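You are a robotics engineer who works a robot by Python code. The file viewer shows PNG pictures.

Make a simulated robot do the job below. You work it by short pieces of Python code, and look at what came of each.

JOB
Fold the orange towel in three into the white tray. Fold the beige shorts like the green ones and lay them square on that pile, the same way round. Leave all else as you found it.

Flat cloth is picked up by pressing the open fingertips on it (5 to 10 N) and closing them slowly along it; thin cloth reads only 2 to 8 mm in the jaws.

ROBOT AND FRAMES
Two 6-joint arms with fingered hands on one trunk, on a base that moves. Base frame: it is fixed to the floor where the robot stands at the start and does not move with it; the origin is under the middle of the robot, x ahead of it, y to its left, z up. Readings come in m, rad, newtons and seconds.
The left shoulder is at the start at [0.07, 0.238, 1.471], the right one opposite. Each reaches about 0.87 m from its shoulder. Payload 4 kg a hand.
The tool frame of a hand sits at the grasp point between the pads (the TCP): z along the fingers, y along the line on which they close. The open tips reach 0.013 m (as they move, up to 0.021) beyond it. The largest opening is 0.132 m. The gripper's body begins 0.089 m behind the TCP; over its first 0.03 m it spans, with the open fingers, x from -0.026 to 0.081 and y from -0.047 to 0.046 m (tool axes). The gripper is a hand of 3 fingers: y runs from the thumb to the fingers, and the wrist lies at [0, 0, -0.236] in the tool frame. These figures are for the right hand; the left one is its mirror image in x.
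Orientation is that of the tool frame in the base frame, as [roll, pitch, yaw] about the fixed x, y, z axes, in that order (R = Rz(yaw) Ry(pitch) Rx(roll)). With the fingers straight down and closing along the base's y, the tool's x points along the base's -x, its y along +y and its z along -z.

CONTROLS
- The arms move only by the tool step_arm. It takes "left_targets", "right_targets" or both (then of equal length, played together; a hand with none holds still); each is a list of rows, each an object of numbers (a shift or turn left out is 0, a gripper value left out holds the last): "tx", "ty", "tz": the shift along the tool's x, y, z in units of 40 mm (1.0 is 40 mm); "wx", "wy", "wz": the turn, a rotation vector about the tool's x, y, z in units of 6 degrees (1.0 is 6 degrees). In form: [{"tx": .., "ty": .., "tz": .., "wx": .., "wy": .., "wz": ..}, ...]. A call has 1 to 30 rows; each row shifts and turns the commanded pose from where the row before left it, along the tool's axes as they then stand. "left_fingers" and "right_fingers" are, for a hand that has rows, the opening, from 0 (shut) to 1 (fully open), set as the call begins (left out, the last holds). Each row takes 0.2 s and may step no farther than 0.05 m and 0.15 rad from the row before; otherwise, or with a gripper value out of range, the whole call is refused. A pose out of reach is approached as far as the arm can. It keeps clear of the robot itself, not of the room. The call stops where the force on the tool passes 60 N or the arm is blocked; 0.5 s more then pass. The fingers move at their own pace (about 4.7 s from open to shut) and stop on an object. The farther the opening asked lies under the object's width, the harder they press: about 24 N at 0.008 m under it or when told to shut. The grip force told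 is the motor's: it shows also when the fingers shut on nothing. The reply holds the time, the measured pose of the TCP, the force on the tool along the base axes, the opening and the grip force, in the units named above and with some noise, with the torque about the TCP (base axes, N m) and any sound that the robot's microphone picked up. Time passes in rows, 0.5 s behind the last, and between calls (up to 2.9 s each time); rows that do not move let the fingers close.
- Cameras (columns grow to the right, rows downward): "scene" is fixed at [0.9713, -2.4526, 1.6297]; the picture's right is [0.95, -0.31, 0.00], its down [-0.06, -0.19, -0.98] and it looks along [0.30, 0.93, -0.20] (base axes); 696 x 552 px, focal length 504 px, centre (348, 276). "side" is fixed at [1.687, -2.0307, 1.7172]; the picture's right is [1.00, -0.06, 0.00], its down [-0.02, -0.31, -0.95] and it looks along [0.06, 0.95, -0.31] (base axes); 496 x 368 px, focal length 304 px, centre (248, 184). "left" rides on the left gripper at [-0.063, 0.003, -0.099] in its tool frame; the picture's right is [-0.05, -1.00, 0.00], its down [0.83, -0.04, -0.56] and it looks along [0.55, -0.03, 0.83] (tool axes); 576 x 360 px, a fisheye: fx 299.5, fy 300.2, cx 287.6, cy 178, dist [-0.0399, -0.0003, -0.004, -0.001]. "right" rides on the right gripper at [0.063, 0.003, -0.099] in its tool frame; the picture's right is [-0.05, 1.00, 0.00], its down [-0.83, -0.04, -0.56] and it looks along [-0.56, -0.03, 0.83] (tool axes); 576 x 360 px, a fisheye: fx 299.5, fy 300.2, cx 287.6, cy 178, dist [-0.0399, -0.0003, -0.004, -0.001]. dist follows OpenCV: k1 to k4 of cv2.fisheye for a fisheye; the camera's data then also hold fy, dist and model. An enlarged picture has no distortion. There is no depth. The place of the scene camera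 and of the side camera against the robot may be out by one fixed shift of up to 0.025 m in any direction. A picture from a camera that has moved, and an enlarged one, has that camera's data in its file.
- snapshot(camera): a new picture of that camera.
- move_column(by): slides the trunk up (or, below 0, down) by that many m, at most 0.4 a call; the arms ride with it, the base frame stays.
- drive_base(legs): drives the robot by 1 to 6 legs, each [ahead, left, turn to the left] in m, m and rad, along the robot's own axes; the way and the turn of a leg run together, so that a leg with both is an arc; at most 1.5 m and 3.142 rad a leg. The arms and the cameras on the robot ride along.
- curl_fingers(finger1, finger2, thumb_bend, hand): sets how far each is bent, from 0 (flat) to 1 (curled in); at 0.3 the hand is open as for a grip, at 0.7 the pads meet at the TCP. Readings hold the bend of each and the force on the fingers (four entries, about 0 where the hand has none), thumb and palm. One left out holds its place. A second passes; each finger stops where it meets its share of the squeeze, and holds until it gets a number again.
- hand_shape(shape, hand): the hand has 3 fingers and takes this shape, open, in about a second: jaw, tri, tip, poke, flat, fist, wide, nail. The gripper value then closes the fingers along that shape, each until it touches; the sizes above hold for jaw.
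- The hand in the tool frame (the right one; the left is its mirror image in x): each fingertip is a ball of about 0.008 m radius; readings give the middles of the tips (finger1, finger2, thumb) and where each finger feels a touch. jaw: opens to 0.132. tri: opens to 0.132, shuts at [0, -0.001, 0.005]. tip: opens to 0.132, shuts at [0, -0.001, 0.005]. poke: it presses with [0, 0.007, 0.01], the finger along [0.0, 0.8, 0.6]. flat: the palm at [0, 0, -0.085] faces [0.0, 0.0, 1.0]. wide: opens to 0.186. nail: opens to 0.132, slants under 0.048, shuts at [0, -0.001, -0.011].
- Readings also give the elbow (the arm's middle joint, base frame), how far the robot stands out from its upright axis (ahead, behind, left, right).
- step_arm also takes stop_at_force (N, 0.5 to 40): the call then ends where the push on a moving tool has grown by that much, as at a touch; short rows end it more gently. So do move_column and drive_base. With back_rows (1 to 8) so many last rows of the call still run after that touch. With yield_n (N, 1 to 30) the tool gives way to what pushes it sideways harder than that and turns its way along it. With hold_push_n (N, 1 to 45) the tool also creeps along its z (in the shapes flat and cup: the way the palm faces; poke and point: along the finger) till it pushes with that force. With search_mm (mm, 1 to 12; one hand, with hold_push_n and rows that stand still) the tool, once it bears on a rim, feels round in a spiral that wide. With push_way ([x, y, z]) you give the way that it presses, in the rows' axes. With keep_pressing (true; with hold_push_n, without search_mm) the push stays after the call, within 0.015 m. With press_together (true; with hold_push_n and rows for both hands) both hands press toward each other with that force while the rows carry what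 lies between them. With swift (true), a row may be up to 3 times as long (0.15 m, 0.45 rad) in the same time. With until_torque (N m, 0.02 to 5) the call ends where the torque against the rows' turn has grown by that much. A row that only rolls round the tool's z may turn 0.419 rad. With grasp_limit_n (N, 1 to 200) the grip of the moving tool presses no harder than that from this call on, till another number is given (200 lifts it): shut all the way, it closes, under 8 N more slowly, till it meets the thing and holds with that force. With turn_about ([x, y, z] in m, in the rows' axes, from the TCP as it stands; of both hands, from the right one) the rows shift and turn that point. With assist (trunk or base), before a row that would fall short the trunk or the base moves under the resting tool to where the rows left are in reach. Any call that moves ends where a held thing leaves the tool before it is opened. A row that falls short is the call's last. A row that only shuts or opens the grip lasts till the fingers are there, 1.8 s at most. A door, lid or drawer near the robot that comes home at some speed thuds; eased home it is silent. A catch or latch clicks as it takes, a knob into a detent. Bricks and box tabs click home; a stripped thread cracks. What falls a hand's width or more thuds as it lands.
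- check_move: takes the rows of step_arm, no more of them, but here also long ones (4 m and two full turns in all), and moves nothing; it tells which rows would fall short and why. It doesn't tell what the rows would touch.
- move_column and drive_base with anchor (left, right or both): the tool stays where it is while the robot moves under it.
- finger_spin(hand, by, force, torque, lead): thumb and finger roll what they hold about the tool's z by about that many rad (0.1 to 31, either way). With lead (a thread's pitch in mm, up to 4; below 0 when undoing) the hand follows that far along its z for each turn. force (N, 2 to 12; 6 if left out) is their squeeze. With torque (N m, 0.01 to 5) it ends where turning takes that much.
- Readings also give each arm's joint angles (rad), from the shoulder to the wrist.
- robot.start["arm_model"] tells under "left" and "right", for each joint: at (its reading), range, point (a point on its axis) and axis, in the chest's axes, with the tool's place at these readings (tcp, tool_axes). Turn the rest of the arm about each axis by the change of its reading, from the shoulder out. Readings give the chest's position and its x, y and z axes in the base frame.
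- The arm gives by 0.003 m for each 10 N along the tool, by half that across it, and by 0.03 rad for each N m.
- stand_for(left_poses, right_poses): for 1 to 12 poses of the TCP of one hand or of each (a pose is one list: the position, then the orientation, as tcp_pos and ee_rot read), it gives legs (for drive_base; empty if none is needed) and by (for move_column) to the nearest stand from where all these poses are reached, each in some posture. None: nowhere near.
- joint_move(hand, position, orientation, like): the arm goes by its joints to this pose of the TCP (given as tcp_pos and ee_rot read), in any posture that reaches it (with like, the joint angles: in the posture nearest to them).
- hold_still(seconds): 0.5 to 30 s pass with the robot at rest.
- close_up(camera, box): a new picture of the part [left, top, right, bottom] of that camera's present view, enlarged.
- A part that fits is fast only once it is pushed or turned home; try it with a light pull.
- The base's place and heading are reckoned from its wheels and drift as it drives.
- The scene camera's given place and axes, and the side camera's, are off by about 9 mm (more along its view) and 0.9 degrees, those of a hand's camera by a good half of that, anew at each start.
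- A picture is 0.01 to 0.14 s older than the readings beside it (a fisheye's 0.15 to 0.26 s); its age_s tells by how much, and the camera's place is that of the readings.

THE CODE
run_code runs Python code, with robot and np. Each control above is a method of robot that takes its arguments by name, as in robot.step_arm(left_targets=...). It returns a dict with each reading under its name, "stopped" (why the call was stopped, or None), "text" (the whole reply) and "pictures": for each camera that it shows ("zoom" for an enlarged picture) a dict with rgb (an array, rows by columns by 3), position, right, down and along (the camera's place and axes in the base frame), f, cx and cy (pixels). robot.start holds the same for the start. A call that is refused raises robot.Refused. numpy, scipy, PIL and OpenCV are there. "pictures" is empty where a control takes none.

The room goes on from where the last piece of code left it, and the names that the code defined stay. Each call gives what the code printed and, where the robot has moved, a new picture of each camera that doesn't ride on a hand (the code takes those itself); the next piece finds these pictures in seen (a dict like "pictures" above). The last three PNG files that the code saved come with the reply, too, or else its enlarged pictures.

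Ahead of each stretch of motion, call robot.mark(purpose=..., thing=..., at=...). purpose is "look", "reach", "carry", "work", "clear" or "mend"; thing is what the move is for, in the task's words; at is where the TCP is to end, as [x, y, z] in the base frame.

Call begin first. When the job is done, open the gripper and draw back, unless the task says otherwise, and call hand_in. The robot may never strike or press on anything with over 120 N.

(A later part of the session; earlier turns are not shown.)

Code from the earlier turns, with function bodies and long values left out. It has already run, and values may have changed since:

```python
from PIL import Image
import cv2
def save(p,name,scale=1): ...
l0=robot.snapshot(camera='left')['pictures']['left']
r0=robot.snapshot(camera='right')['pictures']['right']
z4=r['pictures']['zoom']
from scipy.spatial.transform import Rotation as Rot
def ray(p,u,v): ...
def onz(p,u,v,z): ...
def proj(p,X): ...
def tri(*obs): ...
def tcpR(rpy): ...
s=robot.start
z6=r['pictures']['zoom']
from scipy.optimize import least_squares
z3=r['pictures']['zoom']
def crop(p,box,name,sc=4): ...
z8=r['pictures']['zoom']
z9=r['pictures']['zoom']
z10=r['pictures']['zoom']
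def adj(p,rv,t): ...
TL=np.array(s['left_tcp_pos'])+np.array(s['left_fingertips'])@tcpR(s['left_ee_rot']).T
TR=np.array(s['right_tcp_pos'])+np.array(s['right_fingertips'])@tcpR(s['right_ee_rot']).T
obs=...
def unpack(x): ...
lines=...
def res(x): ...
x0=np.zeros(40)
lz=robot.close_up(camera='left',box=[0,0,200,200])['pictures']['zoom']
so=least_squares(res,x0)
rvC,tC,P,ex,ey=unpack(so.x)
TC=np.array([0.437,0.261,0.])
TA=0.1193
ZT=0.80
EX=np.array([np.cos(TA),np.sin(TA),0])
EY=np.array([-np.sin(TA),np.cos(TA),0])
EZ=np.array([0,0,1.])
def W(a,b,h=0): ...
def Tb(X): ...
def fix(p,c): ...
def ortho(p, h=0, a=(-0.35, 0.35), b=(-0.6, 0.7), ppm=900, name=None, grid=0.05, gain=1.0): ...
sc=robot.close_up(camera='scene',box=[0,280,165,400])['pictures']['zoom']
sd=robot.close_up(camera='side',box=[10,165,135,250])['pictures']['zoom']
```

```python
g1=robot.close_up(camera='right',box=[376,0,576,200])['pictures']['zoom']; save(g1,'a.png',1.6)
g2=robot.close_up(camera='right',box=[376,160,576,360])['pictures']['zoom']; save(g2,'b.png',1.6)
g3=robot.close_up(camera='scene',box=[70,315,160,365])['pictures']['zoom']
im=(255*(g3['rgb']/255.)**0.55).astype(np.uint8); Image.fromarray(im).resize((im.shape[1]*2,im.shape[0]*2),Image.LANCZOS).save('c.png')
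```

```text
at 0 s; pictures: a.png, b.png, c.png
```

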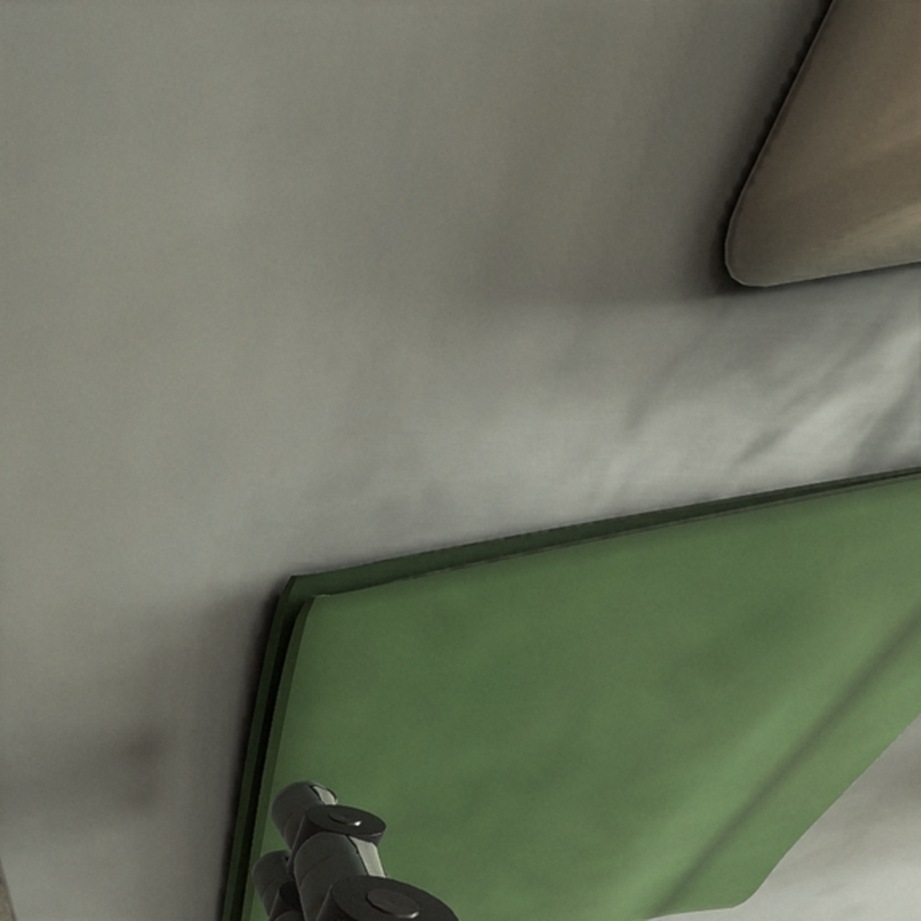

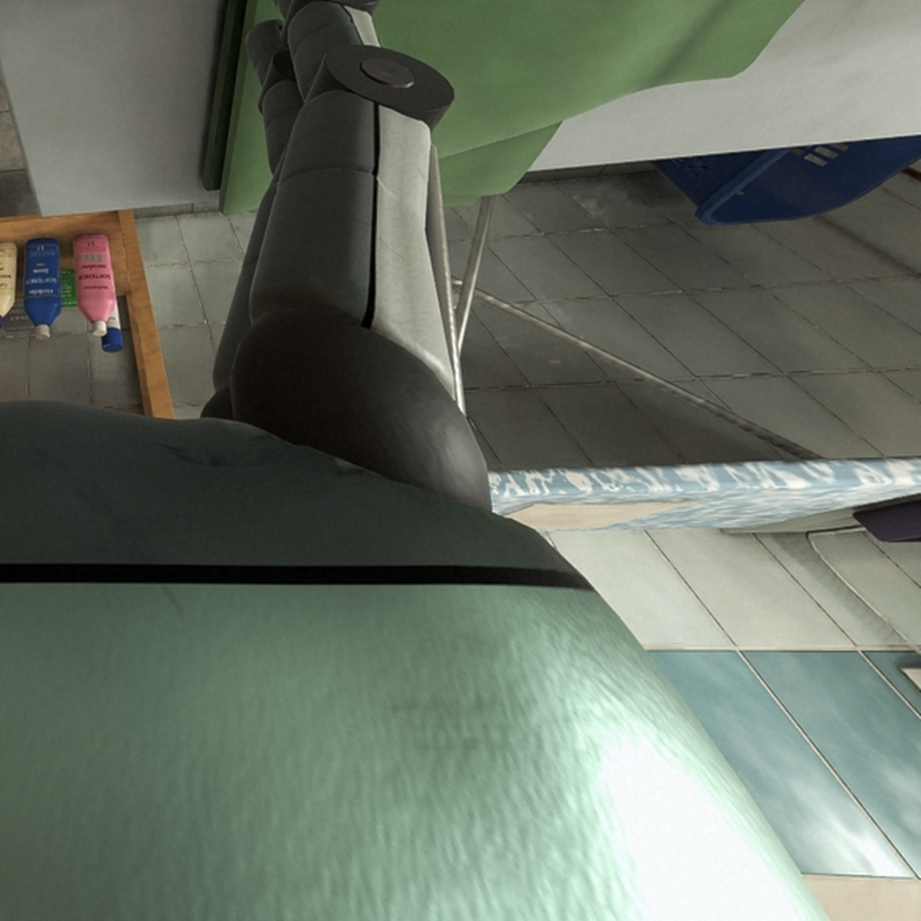

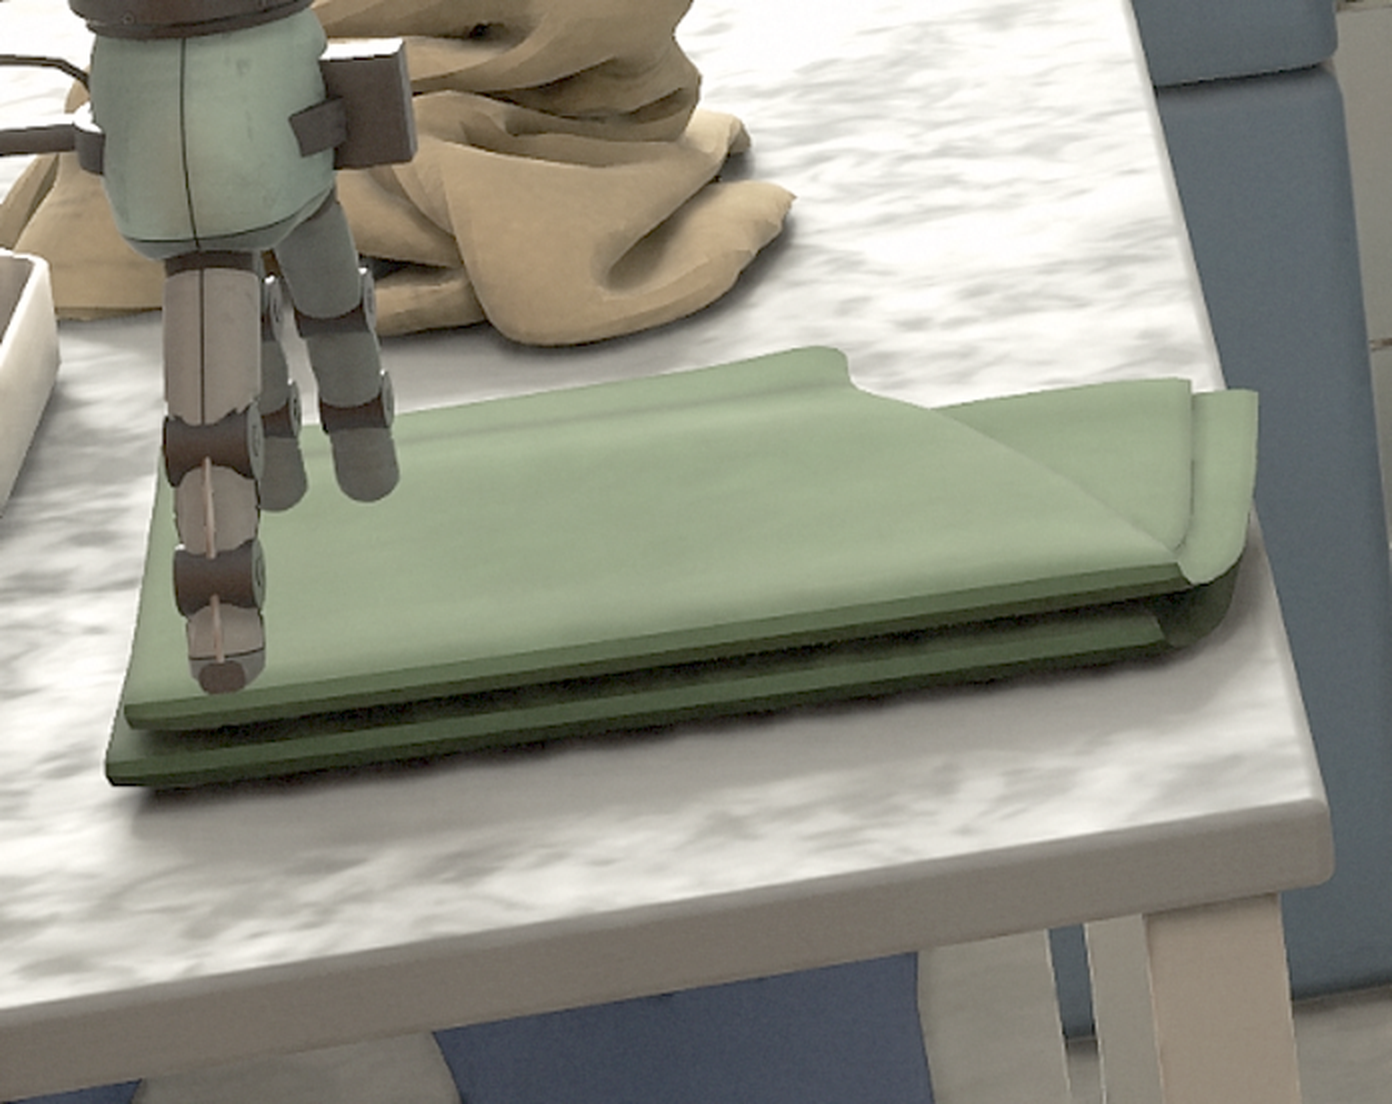

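```python
def gam(p,name,g=0.6,sc=1.5):
    im=(255*(p['rgb']/255.)**g).astype(np.uint8); Image.fromarray(im).resize((int(im.shape[1]*sc),int(im.shape[0]*sc)),Image.LANCZOS).save(name)
b1=robot.close_up(camera='scene',box=[0,370,200,552])['pictures']['zoom']; gam(b1,'a.png')
b2=robot.close_up(camera='side',box=[0,90,180,350])['pictures']['zoom']; gam(b2,'b.png',sc=2.5)
b3=robot.close_up(camera='left',box=[330,114,576,360])['pictures']['zoom']; gam(b3,'c.png',g=0.8)
print(Tb([0,0,0]))
```

```text
[-0.46495738 -0.20713434 -0.8       ]
at 0 s; pictures: a.png, b.png, c.png
```

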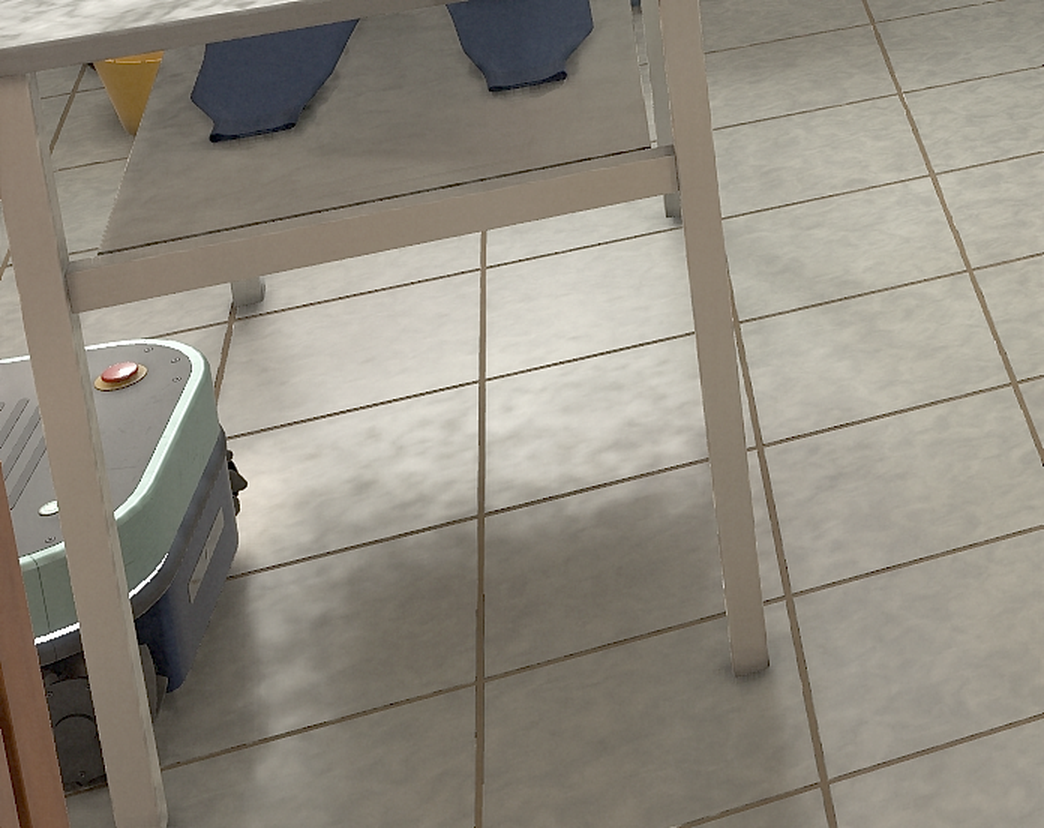

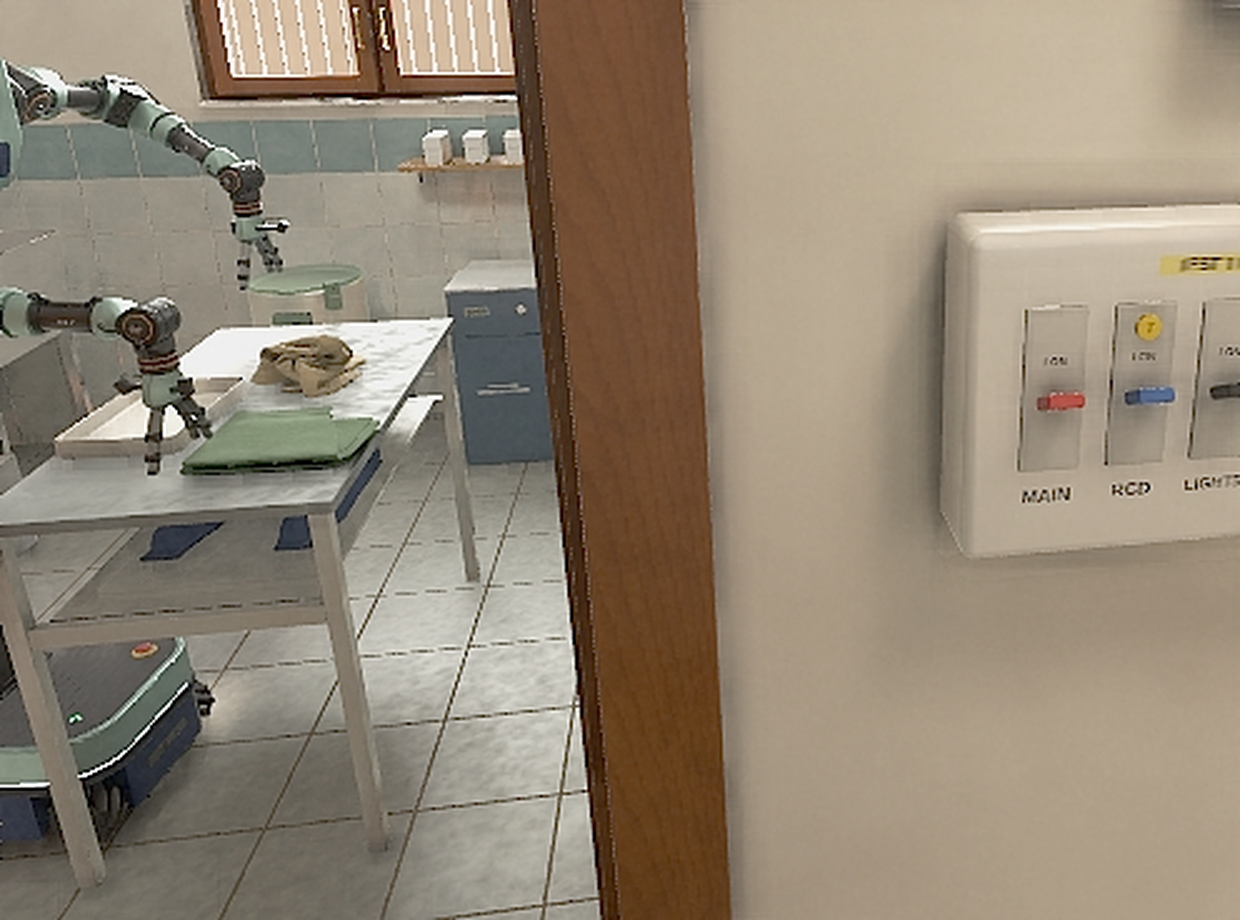

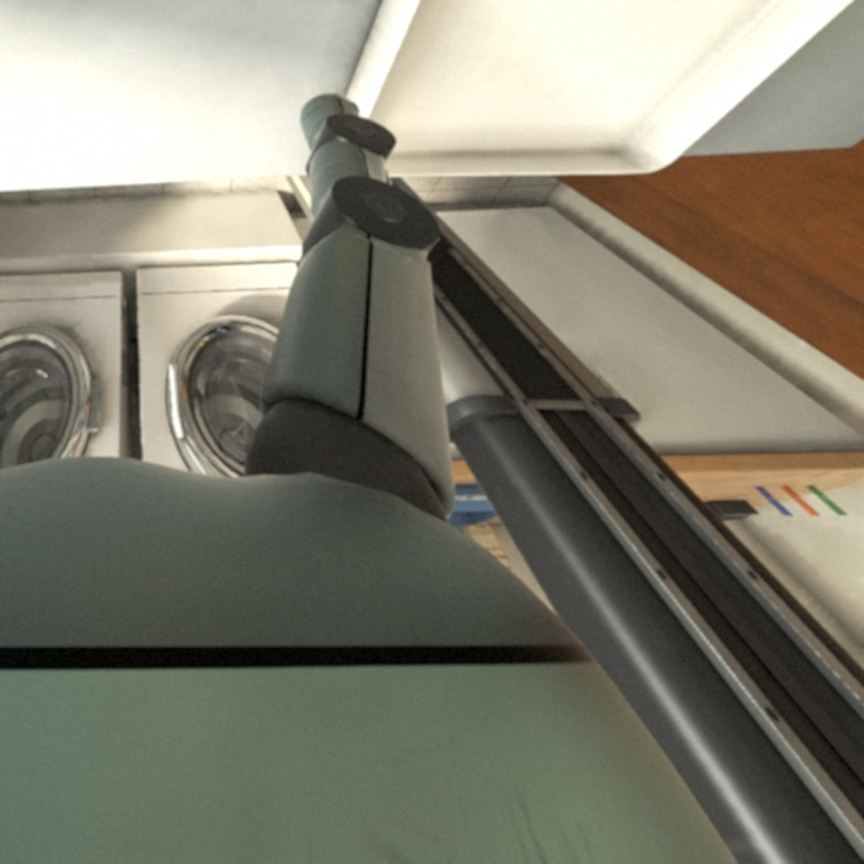

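```python
B1=fix(b1,'sc');B2=fix(b2,'sd')
print('estop',tri((B1,121/1.5,374/1.5),(B2,145/2.5,650/2.5)))
print('wheel',tri((B1,243/1.5,483/1.5),(B2,213/2.5,697/2.5)))
print('corner',tri((B1,195/1.5,350/1.5),(B2,185/2.5,640/2.5)))
print('led',tri((B1,52/1.5,509/1.5),(B2,76/2.5,718/2.5)))
for n,p,uv in [('NLleg',B1,(248/1.5,305/1.5)),('FRleg',B1,(750/1.5,672/1.5)),('NRleg',B2,(92/2.5,883/2.5)),('FLleg',B2,(473/2.5,581/2.5)),('softener',B2,(470/2.5,463/2.5))]:
    X=onz(p,*uv,0); print(n,X.round(3),Tb(X).round(3))
print('drum',Tb(tri((fix(z8,'sd'),612/2,270/2),(fix(z10,'sc'),270/1.5,38/1.5))[0]))
print('chest bottom',[onz(B2,5/2.5,185/2.5,z).round(2) for z in (1.25,1.3,1.35)])
AM=robot.start['arm_model']
def fk(h,q,full=False):
    m=AM[h]; R=np.eye(3); t=np.zeros(3); pts=[];axs=[]
    for i in range(7):
        p=np.array(m['point'][i]); a=np.array(m['axis'][i])
        pts.append(R@p+t); axs.append(R@a)
        if np.linalg.norm(a)<.5: continue
        Ri=Rot.from_rotvec(a/np.linalg.norm(a)*(q[i]-m['at'][i])).as_matrix()
        t=t+R@(p-Ri@p); R=R@Ri
    pos=R@np.array(m['tcp'])+t; Rt=R@np.array(m['tool_axes']).T
    return (pos,Rt,np.array(pts),np.array(axs)) if full else (pos,Rt)
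def ik(h,pos,Rt,q0,it=60):
    q=np.array(q0,float); rg=np.array(AM[h]['range'])
    for _ in range(it):
        p,R,pts,axs=fk(h,q,True)
        e=np.r_[pos-p,0.3*Rot.from_matrix(Rt@R.T).as_rotvec()]
        if np.linalg.norm(e)<2e-4: break
        J=np.vstack([np.cross(axs,p-pts).T,0.3*axs.T])
        dq=J.T@np.linalg.solve(J@J.T+1e-4*np.eye(6),e)
        dq*=min(1,0.3/max(np.abs(dq).max(),1e-9))
        q=np.clip(q+dq,rg[:,0],rg[:,1])
    return q,float(np.linalg.norm(e))
for h in('left','right'): print(fk(h,s[h+'_joint angles'])[0]+s['chest position'],s[h+'_tcp_pos'])
```

```text
estop (array([0.1502, 0.1191, 0.2528]), [0.0003, 0.0003])
wheel (array([0.2241, 0.1964, 0.0605]), [0.0045, 0.0045])
corner (array([0.2057, 0.1734, 0.2394]), [0.0005, 0.0005])
led (array([ 0.1473, -0.1133,  0.2488]), [0.0028, 0.0028])
NLleg [0.114 0.73  0.   ] [-0.265  0.504 -0.8  ]
FRleg [ 0.769 -0.238  0.   ] [ 0.27  -0.535 -0.8  ]
NRleg [ 0.234 -0.291  0.   ] [-0.268 -0.524 -0.8  ]
FLleg [0.643 0.8   0.   ] [ 0.268  0.51  -0.8  ]
softener [0.387 1.618 0.   ] [ 0.111  1.353 -0.8  ]
drum [-0.40779963  1.36533975 -0.1312    ]
chest bottom [array([-0.13,  0.43,  1.25]), array([0.07, 0.16, 1.3 ]), array([ 0.28, -0.11,  1.35])]
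[0.33832588 0.52030514 1.01559591] [0.3397, 0.5207, 1.0125]
[ 0.5439633  -0.2369162   0.90453801] [0.5442, -0.2367, 0.902]
at 0 s; pictures: none, as the robot has not moved
```

```python
L0=fix(l0,'l')
for uv in [(345,488),(600,480),(815,466),(322,510)]:
    X=onz(L0,uv[0]/2,uv[1]/2,0); print(uv,X.round(2),Tb(X).round(2))
b4=robot.close_up(camera='left',box=[0,114,246,360])['pictures']['zoom']; gam(b4,'a.png',g=0.7)
b5=robot.close_up(camera='side',box=[0,130,90,260])['pictures']['zoom']; gam(b5,'b.png',sc=2.2)
def Rdown(yaw,tilt=0,tdir=0):
    # yaw 0: tool x=-a, y=+b (table frame); tilt: fingertips lean toward direction tdir
    R=Rot.from_euler('z',TA+yaw).as_matrix()@np.diag([-1.,1,-1])
    d=np.array([np.cos(TA+tdir),np.sin(TA+tdir),0])
    return Rot.from_rotvec(np.cross(-EZ,d)*tilt).as_matrix()@R
def reach(h,X,R,stand,zc,q0=None):
    c=W(stand[0],stand[1]); c[2]=zc; Rc=Rot.from_euler('z',TA+stand[2]).as_matrix()
    best=None
    seeds=[q0] if q0 is not None else [[0.5,0.5,0,1.2,sg*0.6,-1.2,j] for sg in(1,-1) for j in(-1.5,1.5)]+[[0,1.2,0,1.5,sg*1.8,1.0,j] for sg in(1,-1) for j in(-1.5,1.5)]
    out=[]
    for sd_ in seeds:
        q,e=ik(h,Rc.T@(X-c),Rc.T@R,sd_); 
        if e<2e-3:
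            el=Rc@fk(h,q,True)[2][3]+c
            if not any(np.abs(q-o[0]).max()<.05 for o in out): out.append((q.round(2),Tb(el).round(2)))
    return out
for stand in [(-0.56,0.55,0),(-0.56,0.62,0),(-0.56,0.8,-0.5)]:
  for zc in (1.3,1.15):
    print(stand,zc)
    for hh in(-0.04,0.35):
        print('  L',reach('left',W(0.095,0.62,hh),Rdown(0),stand,zc)); print('  R',reach('right',W(-0.105,0.62,hh),Rdown(0),stand,zc))
```

```text
(345, 488) [-0.82  1.11  0.  ] [-1.15  1.   -0.8 ]
(600, 480) [-0.73  0.39  0.  ] [-1.14  0.27 -0.8 ]
(815, 466) [-0.67 -0.2   0.  ] [-1.16 -0.33 -0.8 ]
(322, 510) [-0.94  1.22  0.  ] [-1.25  1.11 -0.8 ]
(-0.56, 0.55, 0) 1.3
  L []
  R []
  L []
  R []
(-0.56, 0.55, 0) 1.15
  L [(array([ 1.05, -0.28,  0.  ,  0.51, -0.13, -1.58,  1.81]), array([-0.21,  0.7 ,  0.22]))]
  R []
  L []
  R []
(-0.56, 0.62, 0) 1.3
  L []
  R []
  L [(array([ 1.61, -0.38,  0.  ,  0.19,  0.02, -1.8 ,  1.95]), array([-0.2 ,  0.74,  0.54]))]
  R []
(-0.56, 0.62, 0) 1.15
  L []
  R []
  L []
  R []
(-0.56, 0.8, -0.5) 1.3
  L []
  R []
  L []
  R []
(-0.56, 0.8, -0.5) 1.15
  L [(array([ 0.97, -0.14,  0.  ,  0.68, -0.08, -1.66,  2.18]), array([-0.16,  0.8 ,  0.2 ]))]
  R []
  L []
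  R []
at 0 s; pictures: a.png, b.png
```

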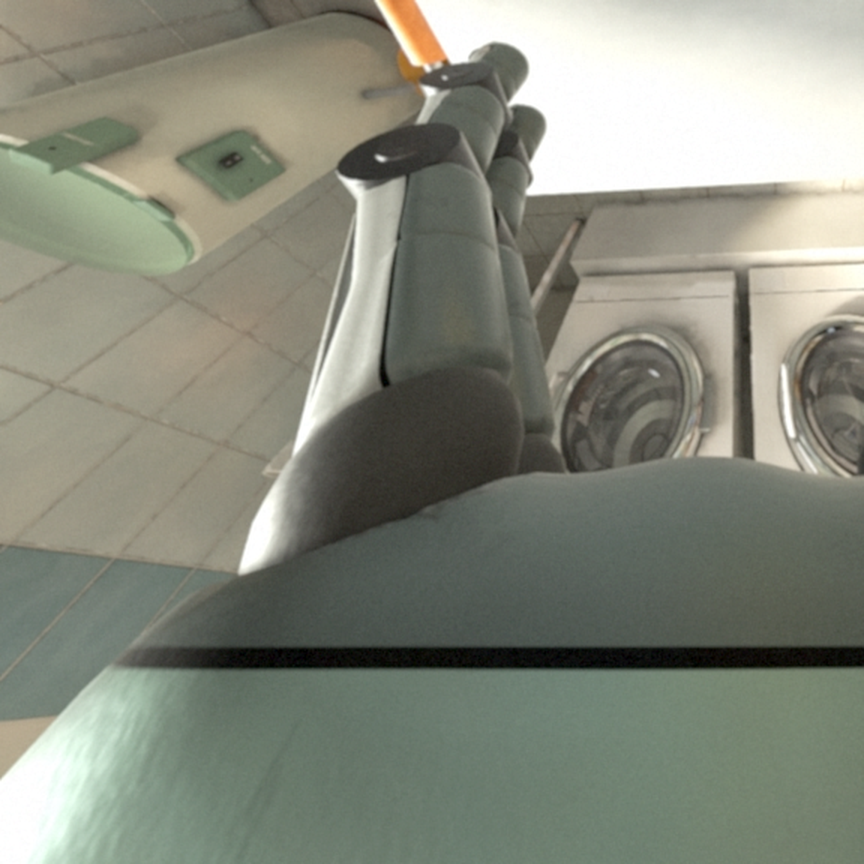

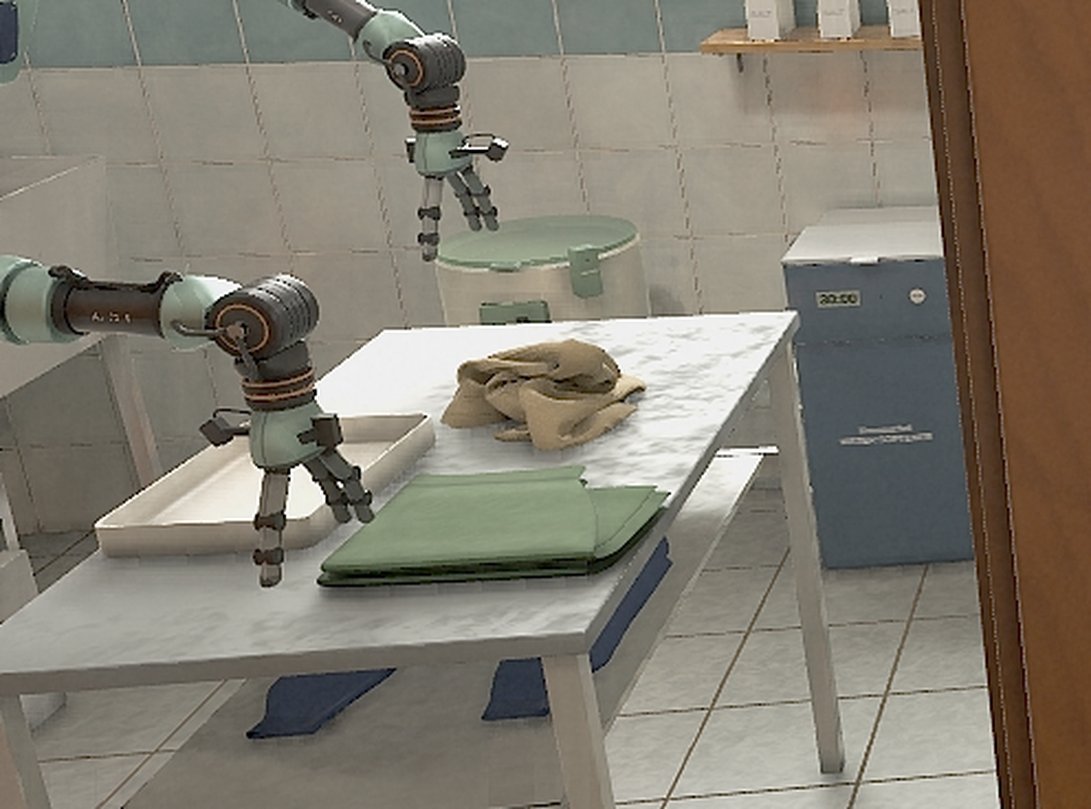

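```python
def wrist_ik(h,Wp):
    # wrist centre in the chest frame -> solves q1,q2,q4
    best=[]
    rg=np.array(AM[h]['range'])
    for q0 in ([0.4,0.3,0,1.2,0,0,0],[-0.5,1.2,0,1.7,0,0,0],[1.2,0,0,1.5,0,0,0]):
        q=np.array(q0,float)
        for _ in range(40):
            _,_,pts,axs=fk(h,q,True); e=Wp-pts[5]
            if np.linalg.norm(e)<5e-4: return q
            J=np.cross(axs[[0,1,3]],pts[5]-pts[[0,1,3]]).T
            dq=J.T@np.linalg.solve(J@J.T+1e-4*np.eye(3),e); dq*=min(1,0.4/np.abs(dq).max())
            q[[0,1,3]]+=dq; q=np.clip(q,rg[:,0],rg[:,1])
    return None
for dz in (-0.43,-0.3,-0.15,0.0,0.12):
    print('wrist dz',dz,' cols y=0.05..-0.75 step .05 (right arm)')
    for x in np.arange(0.7,0.1,-0.05):
        print('%.2f '%x+''.join('#' if wrist_ik('right',np.array([x,y,dz])) is not None else '.' for y in np.arange(0.05,-0.76,-0.05)))
```

```text
wrist dz -0.43  cols y=0.05..-0.75 step .05 (right arm)
0.70 .................
0.65 .................
0.60 .................
0.55 .................
0.50 ..########.......
0.45 ..##########.....
0.40 ..###########....
0.35 ...###########...
0.30 ...############..
0.25 ....###########..
0.20 ....###########..
0.15 ....############.
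wrist dz -0.3  cols y=0.05..-0.75 step .05 (right arm)
0.70 .................
0.65 .................
0.60 ...#######.......
0.55 ..##########.....
0.50 ...###########...
0.45 ...############..
0.40 ....###########..
0.35 ....############.
0.30 .....############
0.25 .....############
0.20 .....######....##
0.15 .....#####......#
wrist dz -0.15  cols y=0.05..-0.75 step .05 (right arm)
0.70 .................
0.65 ..#########......
0.60 ..###########....
0.55 ...###########...
0.50 ....###########..
0.45 ....############.
0.40 .....############
0.35 .....#####.....##
0.30 .....####........
0.25 .................
0.20 .................
0.15 .................
wrist dz 0.0  cols y=0.05..-0.75 step .05 (right arm)
0.70 .....###.........
0.65 ..##########.....
0.60 ...##########....
0.55 ...############..
0.50 ....############.
0.45 .....############
0.40 .....######....##
0.35 .....####.......#
0.30 .................
0.25 .................
0.20 .................
0.15 .................
wrist dz 0.12  cols y=0.05..-0.75 step .05 (right arm)
0.70 .................
0.65 ..#########......
0.60 ..###########....
0.55 ...###########...
0.50 ....###########..
0.45 ....############.
0.40 .....############
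0.35 .....#####......#
0.30 ......##.........
0.25 .................
0.20 .................
0.15 .................
at 0 s; pictures: none, as the robot has not moved
```

```python
B4=fix(b4,'l')
print('funnel tip',Tb(onz(B1,133/1.5,137/1.5,0)).round(2))
X,e=tri((B1,105/1.5,62/1.5),(B4,402/1.5,62/1.5)); print('funnel rim',Tb(X).round(2),e)
X,e=tri((fix(z8,'sd'),612/2,270/2),(fix(z10,'sc'),270/1.5,38/1.5),(B4,158/1.5,208/1.5)); print('lid tab',Tb(X).round(2),e)
X,e=tri((fix(z8,'sd'),643/2,374/2),(B4,230/1.5,162/1.5)); print('switch',Tb(X).round(2),e)
for uv in [(340,13),(300,25),(390,25)]: print('drum foot',Tb(onz(B4,uv[0]/1.5,uv[1]/1.5,0)).round(2))
print('sink leg',Tb(onz(B4,580/1.5,222/1.5,0)).round(2))
for uv in [(100,130),(80,150),(130,290),(200,440)]: print('door',Tb(onz(fix(r0,'r'),uv[0]/2,uv[1]/2,0)).round(2))
# rail: height from the table leg bend
LZ=fix(lz,'l')
for z in (0.78,0.77,0.76,0.75,0.74): print(z,Tb(onz(LZ,140,205,z)).round(3),Tb(onz(LZ,62,70,z)).round(3))
```

```text
funnel tip [-0.47  1.14 -0.8 ]
funnel rim [-0.48  1.48 -0.82] [0.0699, 0.0699]
lid tab [-0.4   1.34 -0.13] [0.0034, 0.0016, 0.0027]
switch [-0.38  1.3  -0.22] [0.0023, 0.0023]
drum foot [-0.23  1.54 -0.8 ]
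drum foot [-0.26  1.7  -0.8 ]
drum foot [-0.28  1.41 -0.8 ]
sink leg [-1.25  1.1  -0.8 ]
door [-0.1  -1.52 -0.8 ]
door [-0.09 -1.61 -0.8 ]
door [ 0.28 -1.62 -0.8 ]
door [ 0.75 -1.66 -0.8 ]
0.78 [ 0.133  0.587 -0.02 ] [ 0.192  0.585 -0.02 ]
0.77 [ 0.137  0.597 -0.03 ] [ 0.198  0.595 -0.03 ]
0.76 [ 0.141  0.607 -0.04 ] [ 0.204  0.604 -0.04 ]
0.75 [ 0.146  0.617 -0.05 ] [ 0.21   0.614 -0.05 ]
0.74 [ 0.15   0.627 -0.06 ] [ 0.216  0.624 -0.06 ]
at 0 s; pictures: none, as the robot has not moved
```

```python
from scipy.spatial.transform import Slerp
ST=dict(robot.start)
def upd(r):
    for k,v in r.items():
        if k not in('pictures',): ST[k]=v
    return r
def cur(h): return np.array(ST[h+'_tcp_pos'],float),tcpR(ST[h+'_ee_rot'])
def torows(p0,R0,poses):
    rows=[]
    for p,R in poses:
        t=R0.T@(p-p0)/0.04; w=Rot.from_matrix(R0.T@R).as_rotvec()/np.radians(6)
        rows.append(dict(zip(('tx','ty','tz','wx','wy','wz'),[float(v) for v in np.r_[t,w]]))); p0,R0=p,R
    return rows
def dense(keys,step=0.04,rstep=0.13,n=None,smooth=True,ease=True):
    # keys: {hand:[(p,R),...]} of equal length, first = start; returns equally long dense lists
    from scipy.interpolate import PchipInterpolator
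    hs=list(keys); m=len(keys[hs[0]]); seg=[]
    for i in range(m-1):
        seg.append(max(max(np.linalg.norm(keys[h][i+1][0]-keys[h][i][0])/step,Rot.from_matrix(keys[h][i][1].T@keys[h][i+1][1]).magnitude()/rstep,1e-3) for h in hs))
    T=np.r_[0,np.cumsum(seg)]
    N=n or int(np.ceil(T[-1]))+(1 if ease else 0)
    while True:
        w=np.ones(N)
        if ease and N>=4: w[0]=w[-1]=0.5
        tt=np.minimum(np.cumsum(w)/w.sum()*T[-1],T[-1]); out={}; ok=True
        for h in hs:
            Pk=np.array([k[0] for k in keys[h]])
            Pp=PchipInterpolator(T,Pk)(tt) if (smooth and m>2) else np.stack([np.interp(tt,T,Pk[:,j]) for j in range(3)],1)
            Rr=Slerp(T,Rot.from_matrix([k[1] for k in keys[h]]))(tt).as_matrix()
            out[h]=list(zip(Pp,Rr))
            if np.linalg.norm(np.diff(np.vstack([Pk[0],Pp]),axis=0),axis=1).max()>0.0495: ok=False
        if ok: return out
        N+=1
def status(r=None):
    for h in('left','right'):
        p,R=cur(h); print(h[0],'T',Tb(p).round(4),'F',np.round(ST[h+'_ft_force'],1),'w',ST[h+'_width'],'g',ST[h+'_grip_force'],'q',np.round(ST[h+'_joint angles'],2))
    print('base',ST['robot x, y, heading'],'chest z',ST['chest position'][2],'stopped',ST.get('stopped'),'t',ST['clock'])
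def go(L=None,R=None,lf=None,rf=None,step=0.04,rstep=0.13,n=None,check=False,smooth=True,ease=True,tail=0,quiet=False,**kw):
    keys={}
    if L is not None: keys['left']=[cur('left')]+list(L)
    if R is not None: keys['right']=[cur('right')]+list(R)
    D=dense(keys,step,rstep,n,smooth,ease)
    rows={h:torows(*cur(h),D[h])+[{'tx':0.}]*tail for h in D}
    N=len(next(iter(rows.values())))
    if check:
        if N>30:
            k=int(np.ceil(N/30)); rows={h:torows(*cur(h),D[h][::-1][::k][::-1]) for h in D}
        r=robot.check_move(**{h+'_targets':rows[h] for h in rows}); print(N,'rows:',r['text']); return r
    for i in range(0,N,30):
        a={h+'_targets':rows[h][i:i+30] for h in rows}
        if lf is not None and i==0: a['left_fingers']=lf
        if rf is not None and i==0: a['right_fingers']=rf
        r=upd(robot.step_arm(**a,**kw))
        if r['stopped']: print('STOPPED',r['stopped']); break
    if not quiet:
        for h in D:
            p,Rr=cur(h); print(h,'err',((p-D[h][-1][0])*1000).round(1),'rot',round(Rot.from_matrix(Rr.T@D[h][-1][1]).magnitude(),3))
        status()
    return r
def RB(x,y,z):
    bx,by,hd=ST['robot x, y, heading']; return np.array([bx+x*np.cos(hd)-y*np.sin(hd),by+x*np.sin(hd)+y*np.cos(hd),z])
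def hdT(): return ST['robot x, y, heading'][2]-TA
def legs_to(*stands):
    bx,by,hd=ST['robot x, y, heading']; out=[]
    for a,b,t in stands:
        X=W(a,b); d=np.array([X[0]-bx,X[1]-by]); dt=TA+t-hd
        c,s_=np.cos(hd),np.sin(hd); dl=np.array([c*d[0]+s_*d[1],-s_*d[0]+c*d[1]])
        if abs(dt)>1e-3:  # leg is an arc: body velocity integrated with the turn
            M=np.array([[np.sin(dt),-(1-np.cos(dt))],[1-np.cos(dt),np.sin(dt)]])/dt; dl=np.linalg.solve(M,dl)
        out.append([float(dl[0]),float(dl[1]),float(dt)]); bx,by,hd=X[0],X[1],TA+t
    return out
def baseT():
    bx,by,hd=ST['robot x, y, heading']; return np.r_[Tb([bx,by,0])[:2],hd-TA].round(4)
Lp=[(RB(0.33,0.48,0.98),Rdown(hdT()+np.pi/2))]; Rp=[(RB(0.48,-0.24,1.08),Rdown(hdT()+np.pi/2))]
go(Lp,Rp,check=True)
print(legs_to((-0.57,0.40,0)))
```

```text
14 rows: right hand would fall short: row 12, 13, 14 (row 12: joint 5 at its end (1 is at the shoulder); short by 0.015 m and 0.122 rad; no clear posture reaches the last pose from here; it does with the base 0.141 m ahead and 0.141 to the left; it does with the tool turned by [0.192, -0.192, 0.0] rad about the base axes; with assist the robot looks for a place from which the rows are in reach)
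left fingertips at the last pose, as now bent (base frame): [[0.252, 0.496, 0.977], [0.252, 0.472, 0.977], [0.401, 0.484, 0.978]]
right fingertips at the last pose, as now bent (base frame): [[0.405, -0.247, 1.076], [0.405, -0.223, 1.076], [0.554, -0.235, 1.077]]
[[-0.13994971024148065, 0.5967983949370954, 0.1153]]
at 0 s; pictures: scene, side
```

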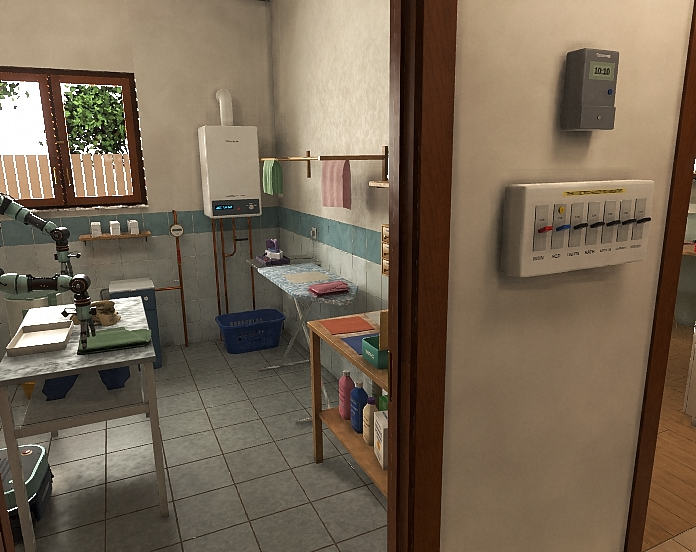

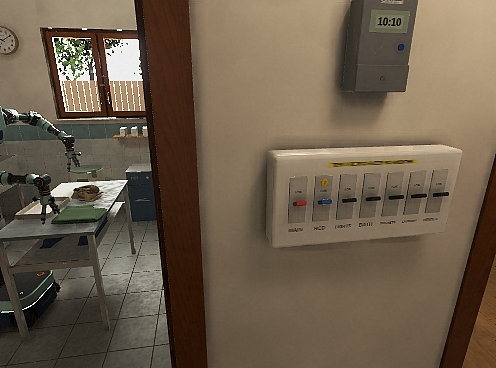

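```python
def sim(h,poses,stand=None,zc=None,q0=None,verbose=True):
    # follows poses with my own IK; gives the worst miss and joint margins
    stand=baseT() if stand is None else stand; zc=ST['chest position'][2] if zc is None else zc
    Rc=Rot.from_euler('z',TA+stand[2]).as_matrix(); c=W(stand[0],stand[1])+Rc@[0.003,0,0]; c[2]=zc-0.003
    q=np.array(ST[h+'_joint angles'] if q0 is None else q0,float); rg=np.array(AM[h]['range']); worst=0; mm=9; out=[]
    for p,R in poses:
        q,e=ik(h,Rc.T@(p-c),Rc.T@R,q); m=np.minimum(q-rg[:,0],rg[:,1]-q); m[2]=9
        el=Tb(Rc@fk(h,q,True)[2][3]+c); out.append((q.copy(),e,m.min(),int(m.argmin()),el))
        if verbose: print(h[0],Tb(p).round(2),'e %.3f'%e,'q',q.round(2),'m %.2f j%d'%(m.min(),m.argmin()),'elbow',el.round(2))
    return out
Lp=[(RB(0.33,0.48,0.98),Rdown(hdT()+np.pi/2))]; Rp=[(RB(0.51,-0.22,1.02),Rdown(hdT()-np.pi/2))]
sim('left',Lp);sim('right',Rp)
r=go(Lp,Rp,check=True)
if 'fall short' not in r['text']:
    robot.mark(purpose='reach',thing='orange towel',at=[0.1,1.1,0.98])
    Rp=[(cur('right')[0]+[-0.005,0,0.05],Rdown(hdT()-0.25))]+Rp
    Lp=[(cur('left')[0]*0.8+0.2*Lp[0][0],Rdown(hdT()+0.25))]+Lp
    go(Lp,Rp)
    r=upd(robot.drive_base(legs=legs_to((-0.57,0.40,0)))); status(); print(baseT())
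    l1=robot.snapshot(camera='left')['pictures']['left']; save(l1,'a.png',2)
    r1=robot.snapshot(camera='right')['pictures']['right']; save(r1,'b.png',2)
```

```text
l [-0.08  0.24  0.18] e 0.000 q [-0.44  1.12  0.    1.82 -2.11  1.25  0.24] m 0.69 j3 elbow [-0.37  0.31  0.53]
r [ 0.02 -0.48  0.22] e 0.000 q [ 0.33 -0.06  0.    1.59 -0.06 -1.92 -0.  ] m 0.09 j5 elbow [-0.29 -0.45  0.38]
14 rows: every row is in reach
left fingertips at the last pose, as now bent (base frame): [[0.252, 0.496, 0.977], [0.252, 0.472, 0.977], [0.401, 0.484, 0.978]]
right fingertips at the last pose, as now bent (base frame): [[0.583, -0.203, 1.016], [0.583, -0.227, 1.016], [0.434, -0.215, 1.017]]
left err [-2.4 -0.9  1.5] rot 0.007
right err [-1.2 -0.7  0.6] rot 0.002
l T [-0.0842  0.2347  0.1815] F [ 0.5 -0.1  0.2] w 0.1319 g 0.0 q [-0.48  1.16  0.    1.83 -2.08  1.21  0.26]
r T [ 0.0153 -0.4813  0.2206] F [ 0.  -0.1  0. ] w 0.1319 g 0.0 q [ 0.32 -0.06  0.    1.6  -0.06 -1.92 -0.  ]
base [-0.0002, 0.0036, 0.004] chest z 1.471 stopped None t 4.0
l T [-0.2371  0.8817  0.1817] F [-0.2  0.8 -0.2] w 0.1319 g 0.1 q [-0.48  1.17  0.    1.84 -2.08  1.21  0.26]
r T [-0.0573  0.1813  0.2212] F [0.  0.2 0.2] w 0.1319 g 0.1 q [ 0.33 -0.06  0.    1.59 -0.06 -1.92 -0.  ]
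base [-0.1728, 0.5925, 0.109] chest z 1.471 stopped None t 7.3
[-0.566   0.4017 -0.0103]
at 7 s; pictures: scene, side, a.png, b.png
```

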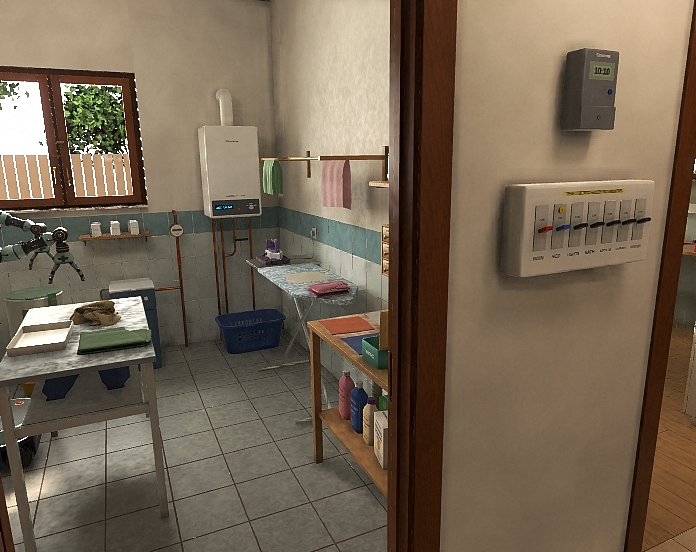

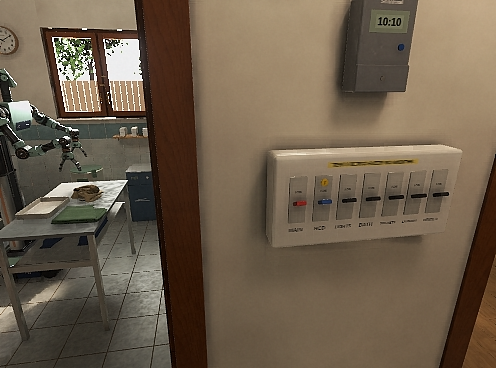

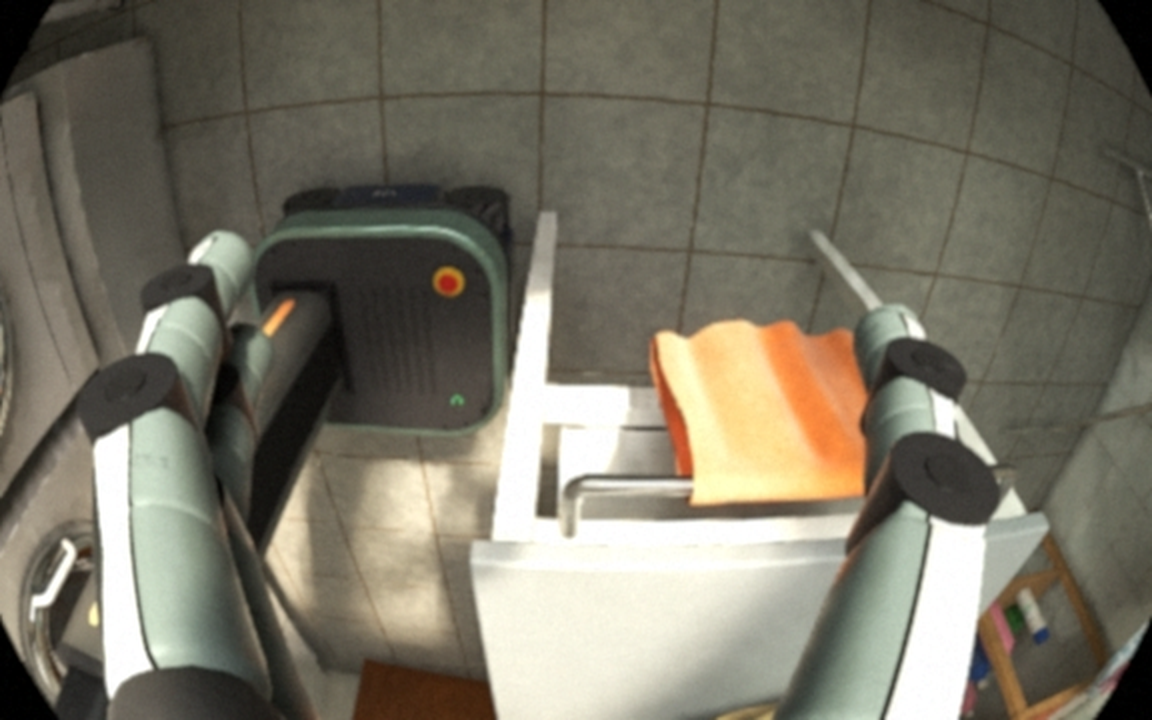

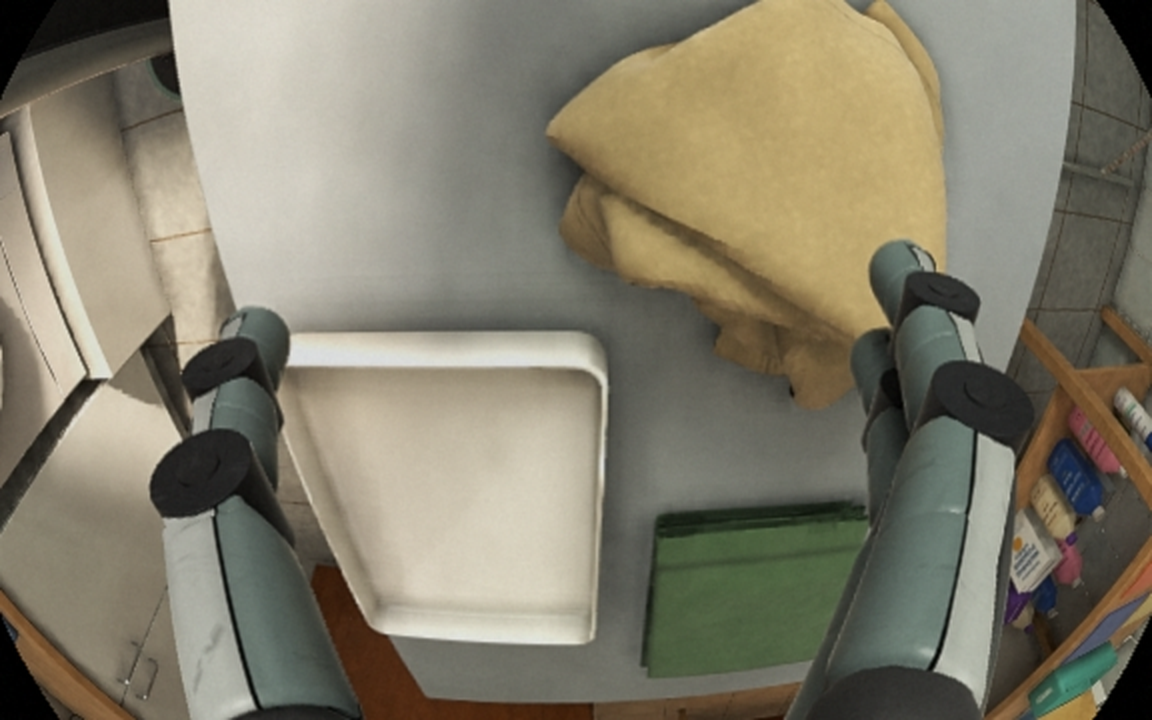

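```python
t1=robot.close_up(camera='left',box=[260,130,440,290])['pictures']['zoom']; save(t1,'a.png',1.8)
t2=robot.close_up(camera='right',box=[300,230,440,350])['pictures']['zoom']; gam(t2,'b.png',0.7,1.8)
ortho(fix(r1,'r'),0.0,name='c.png',b=(-0.6,0.45),ppm=1100)
print(Tb(l1['position']),Tb(r1['position']))
```

```text
[-0.24059665  0.94535454  0.2798    ] [-0.05333317  0.24488818  0.3203    ]
at 7 s; pictures: a.png, b.png, c.png
```

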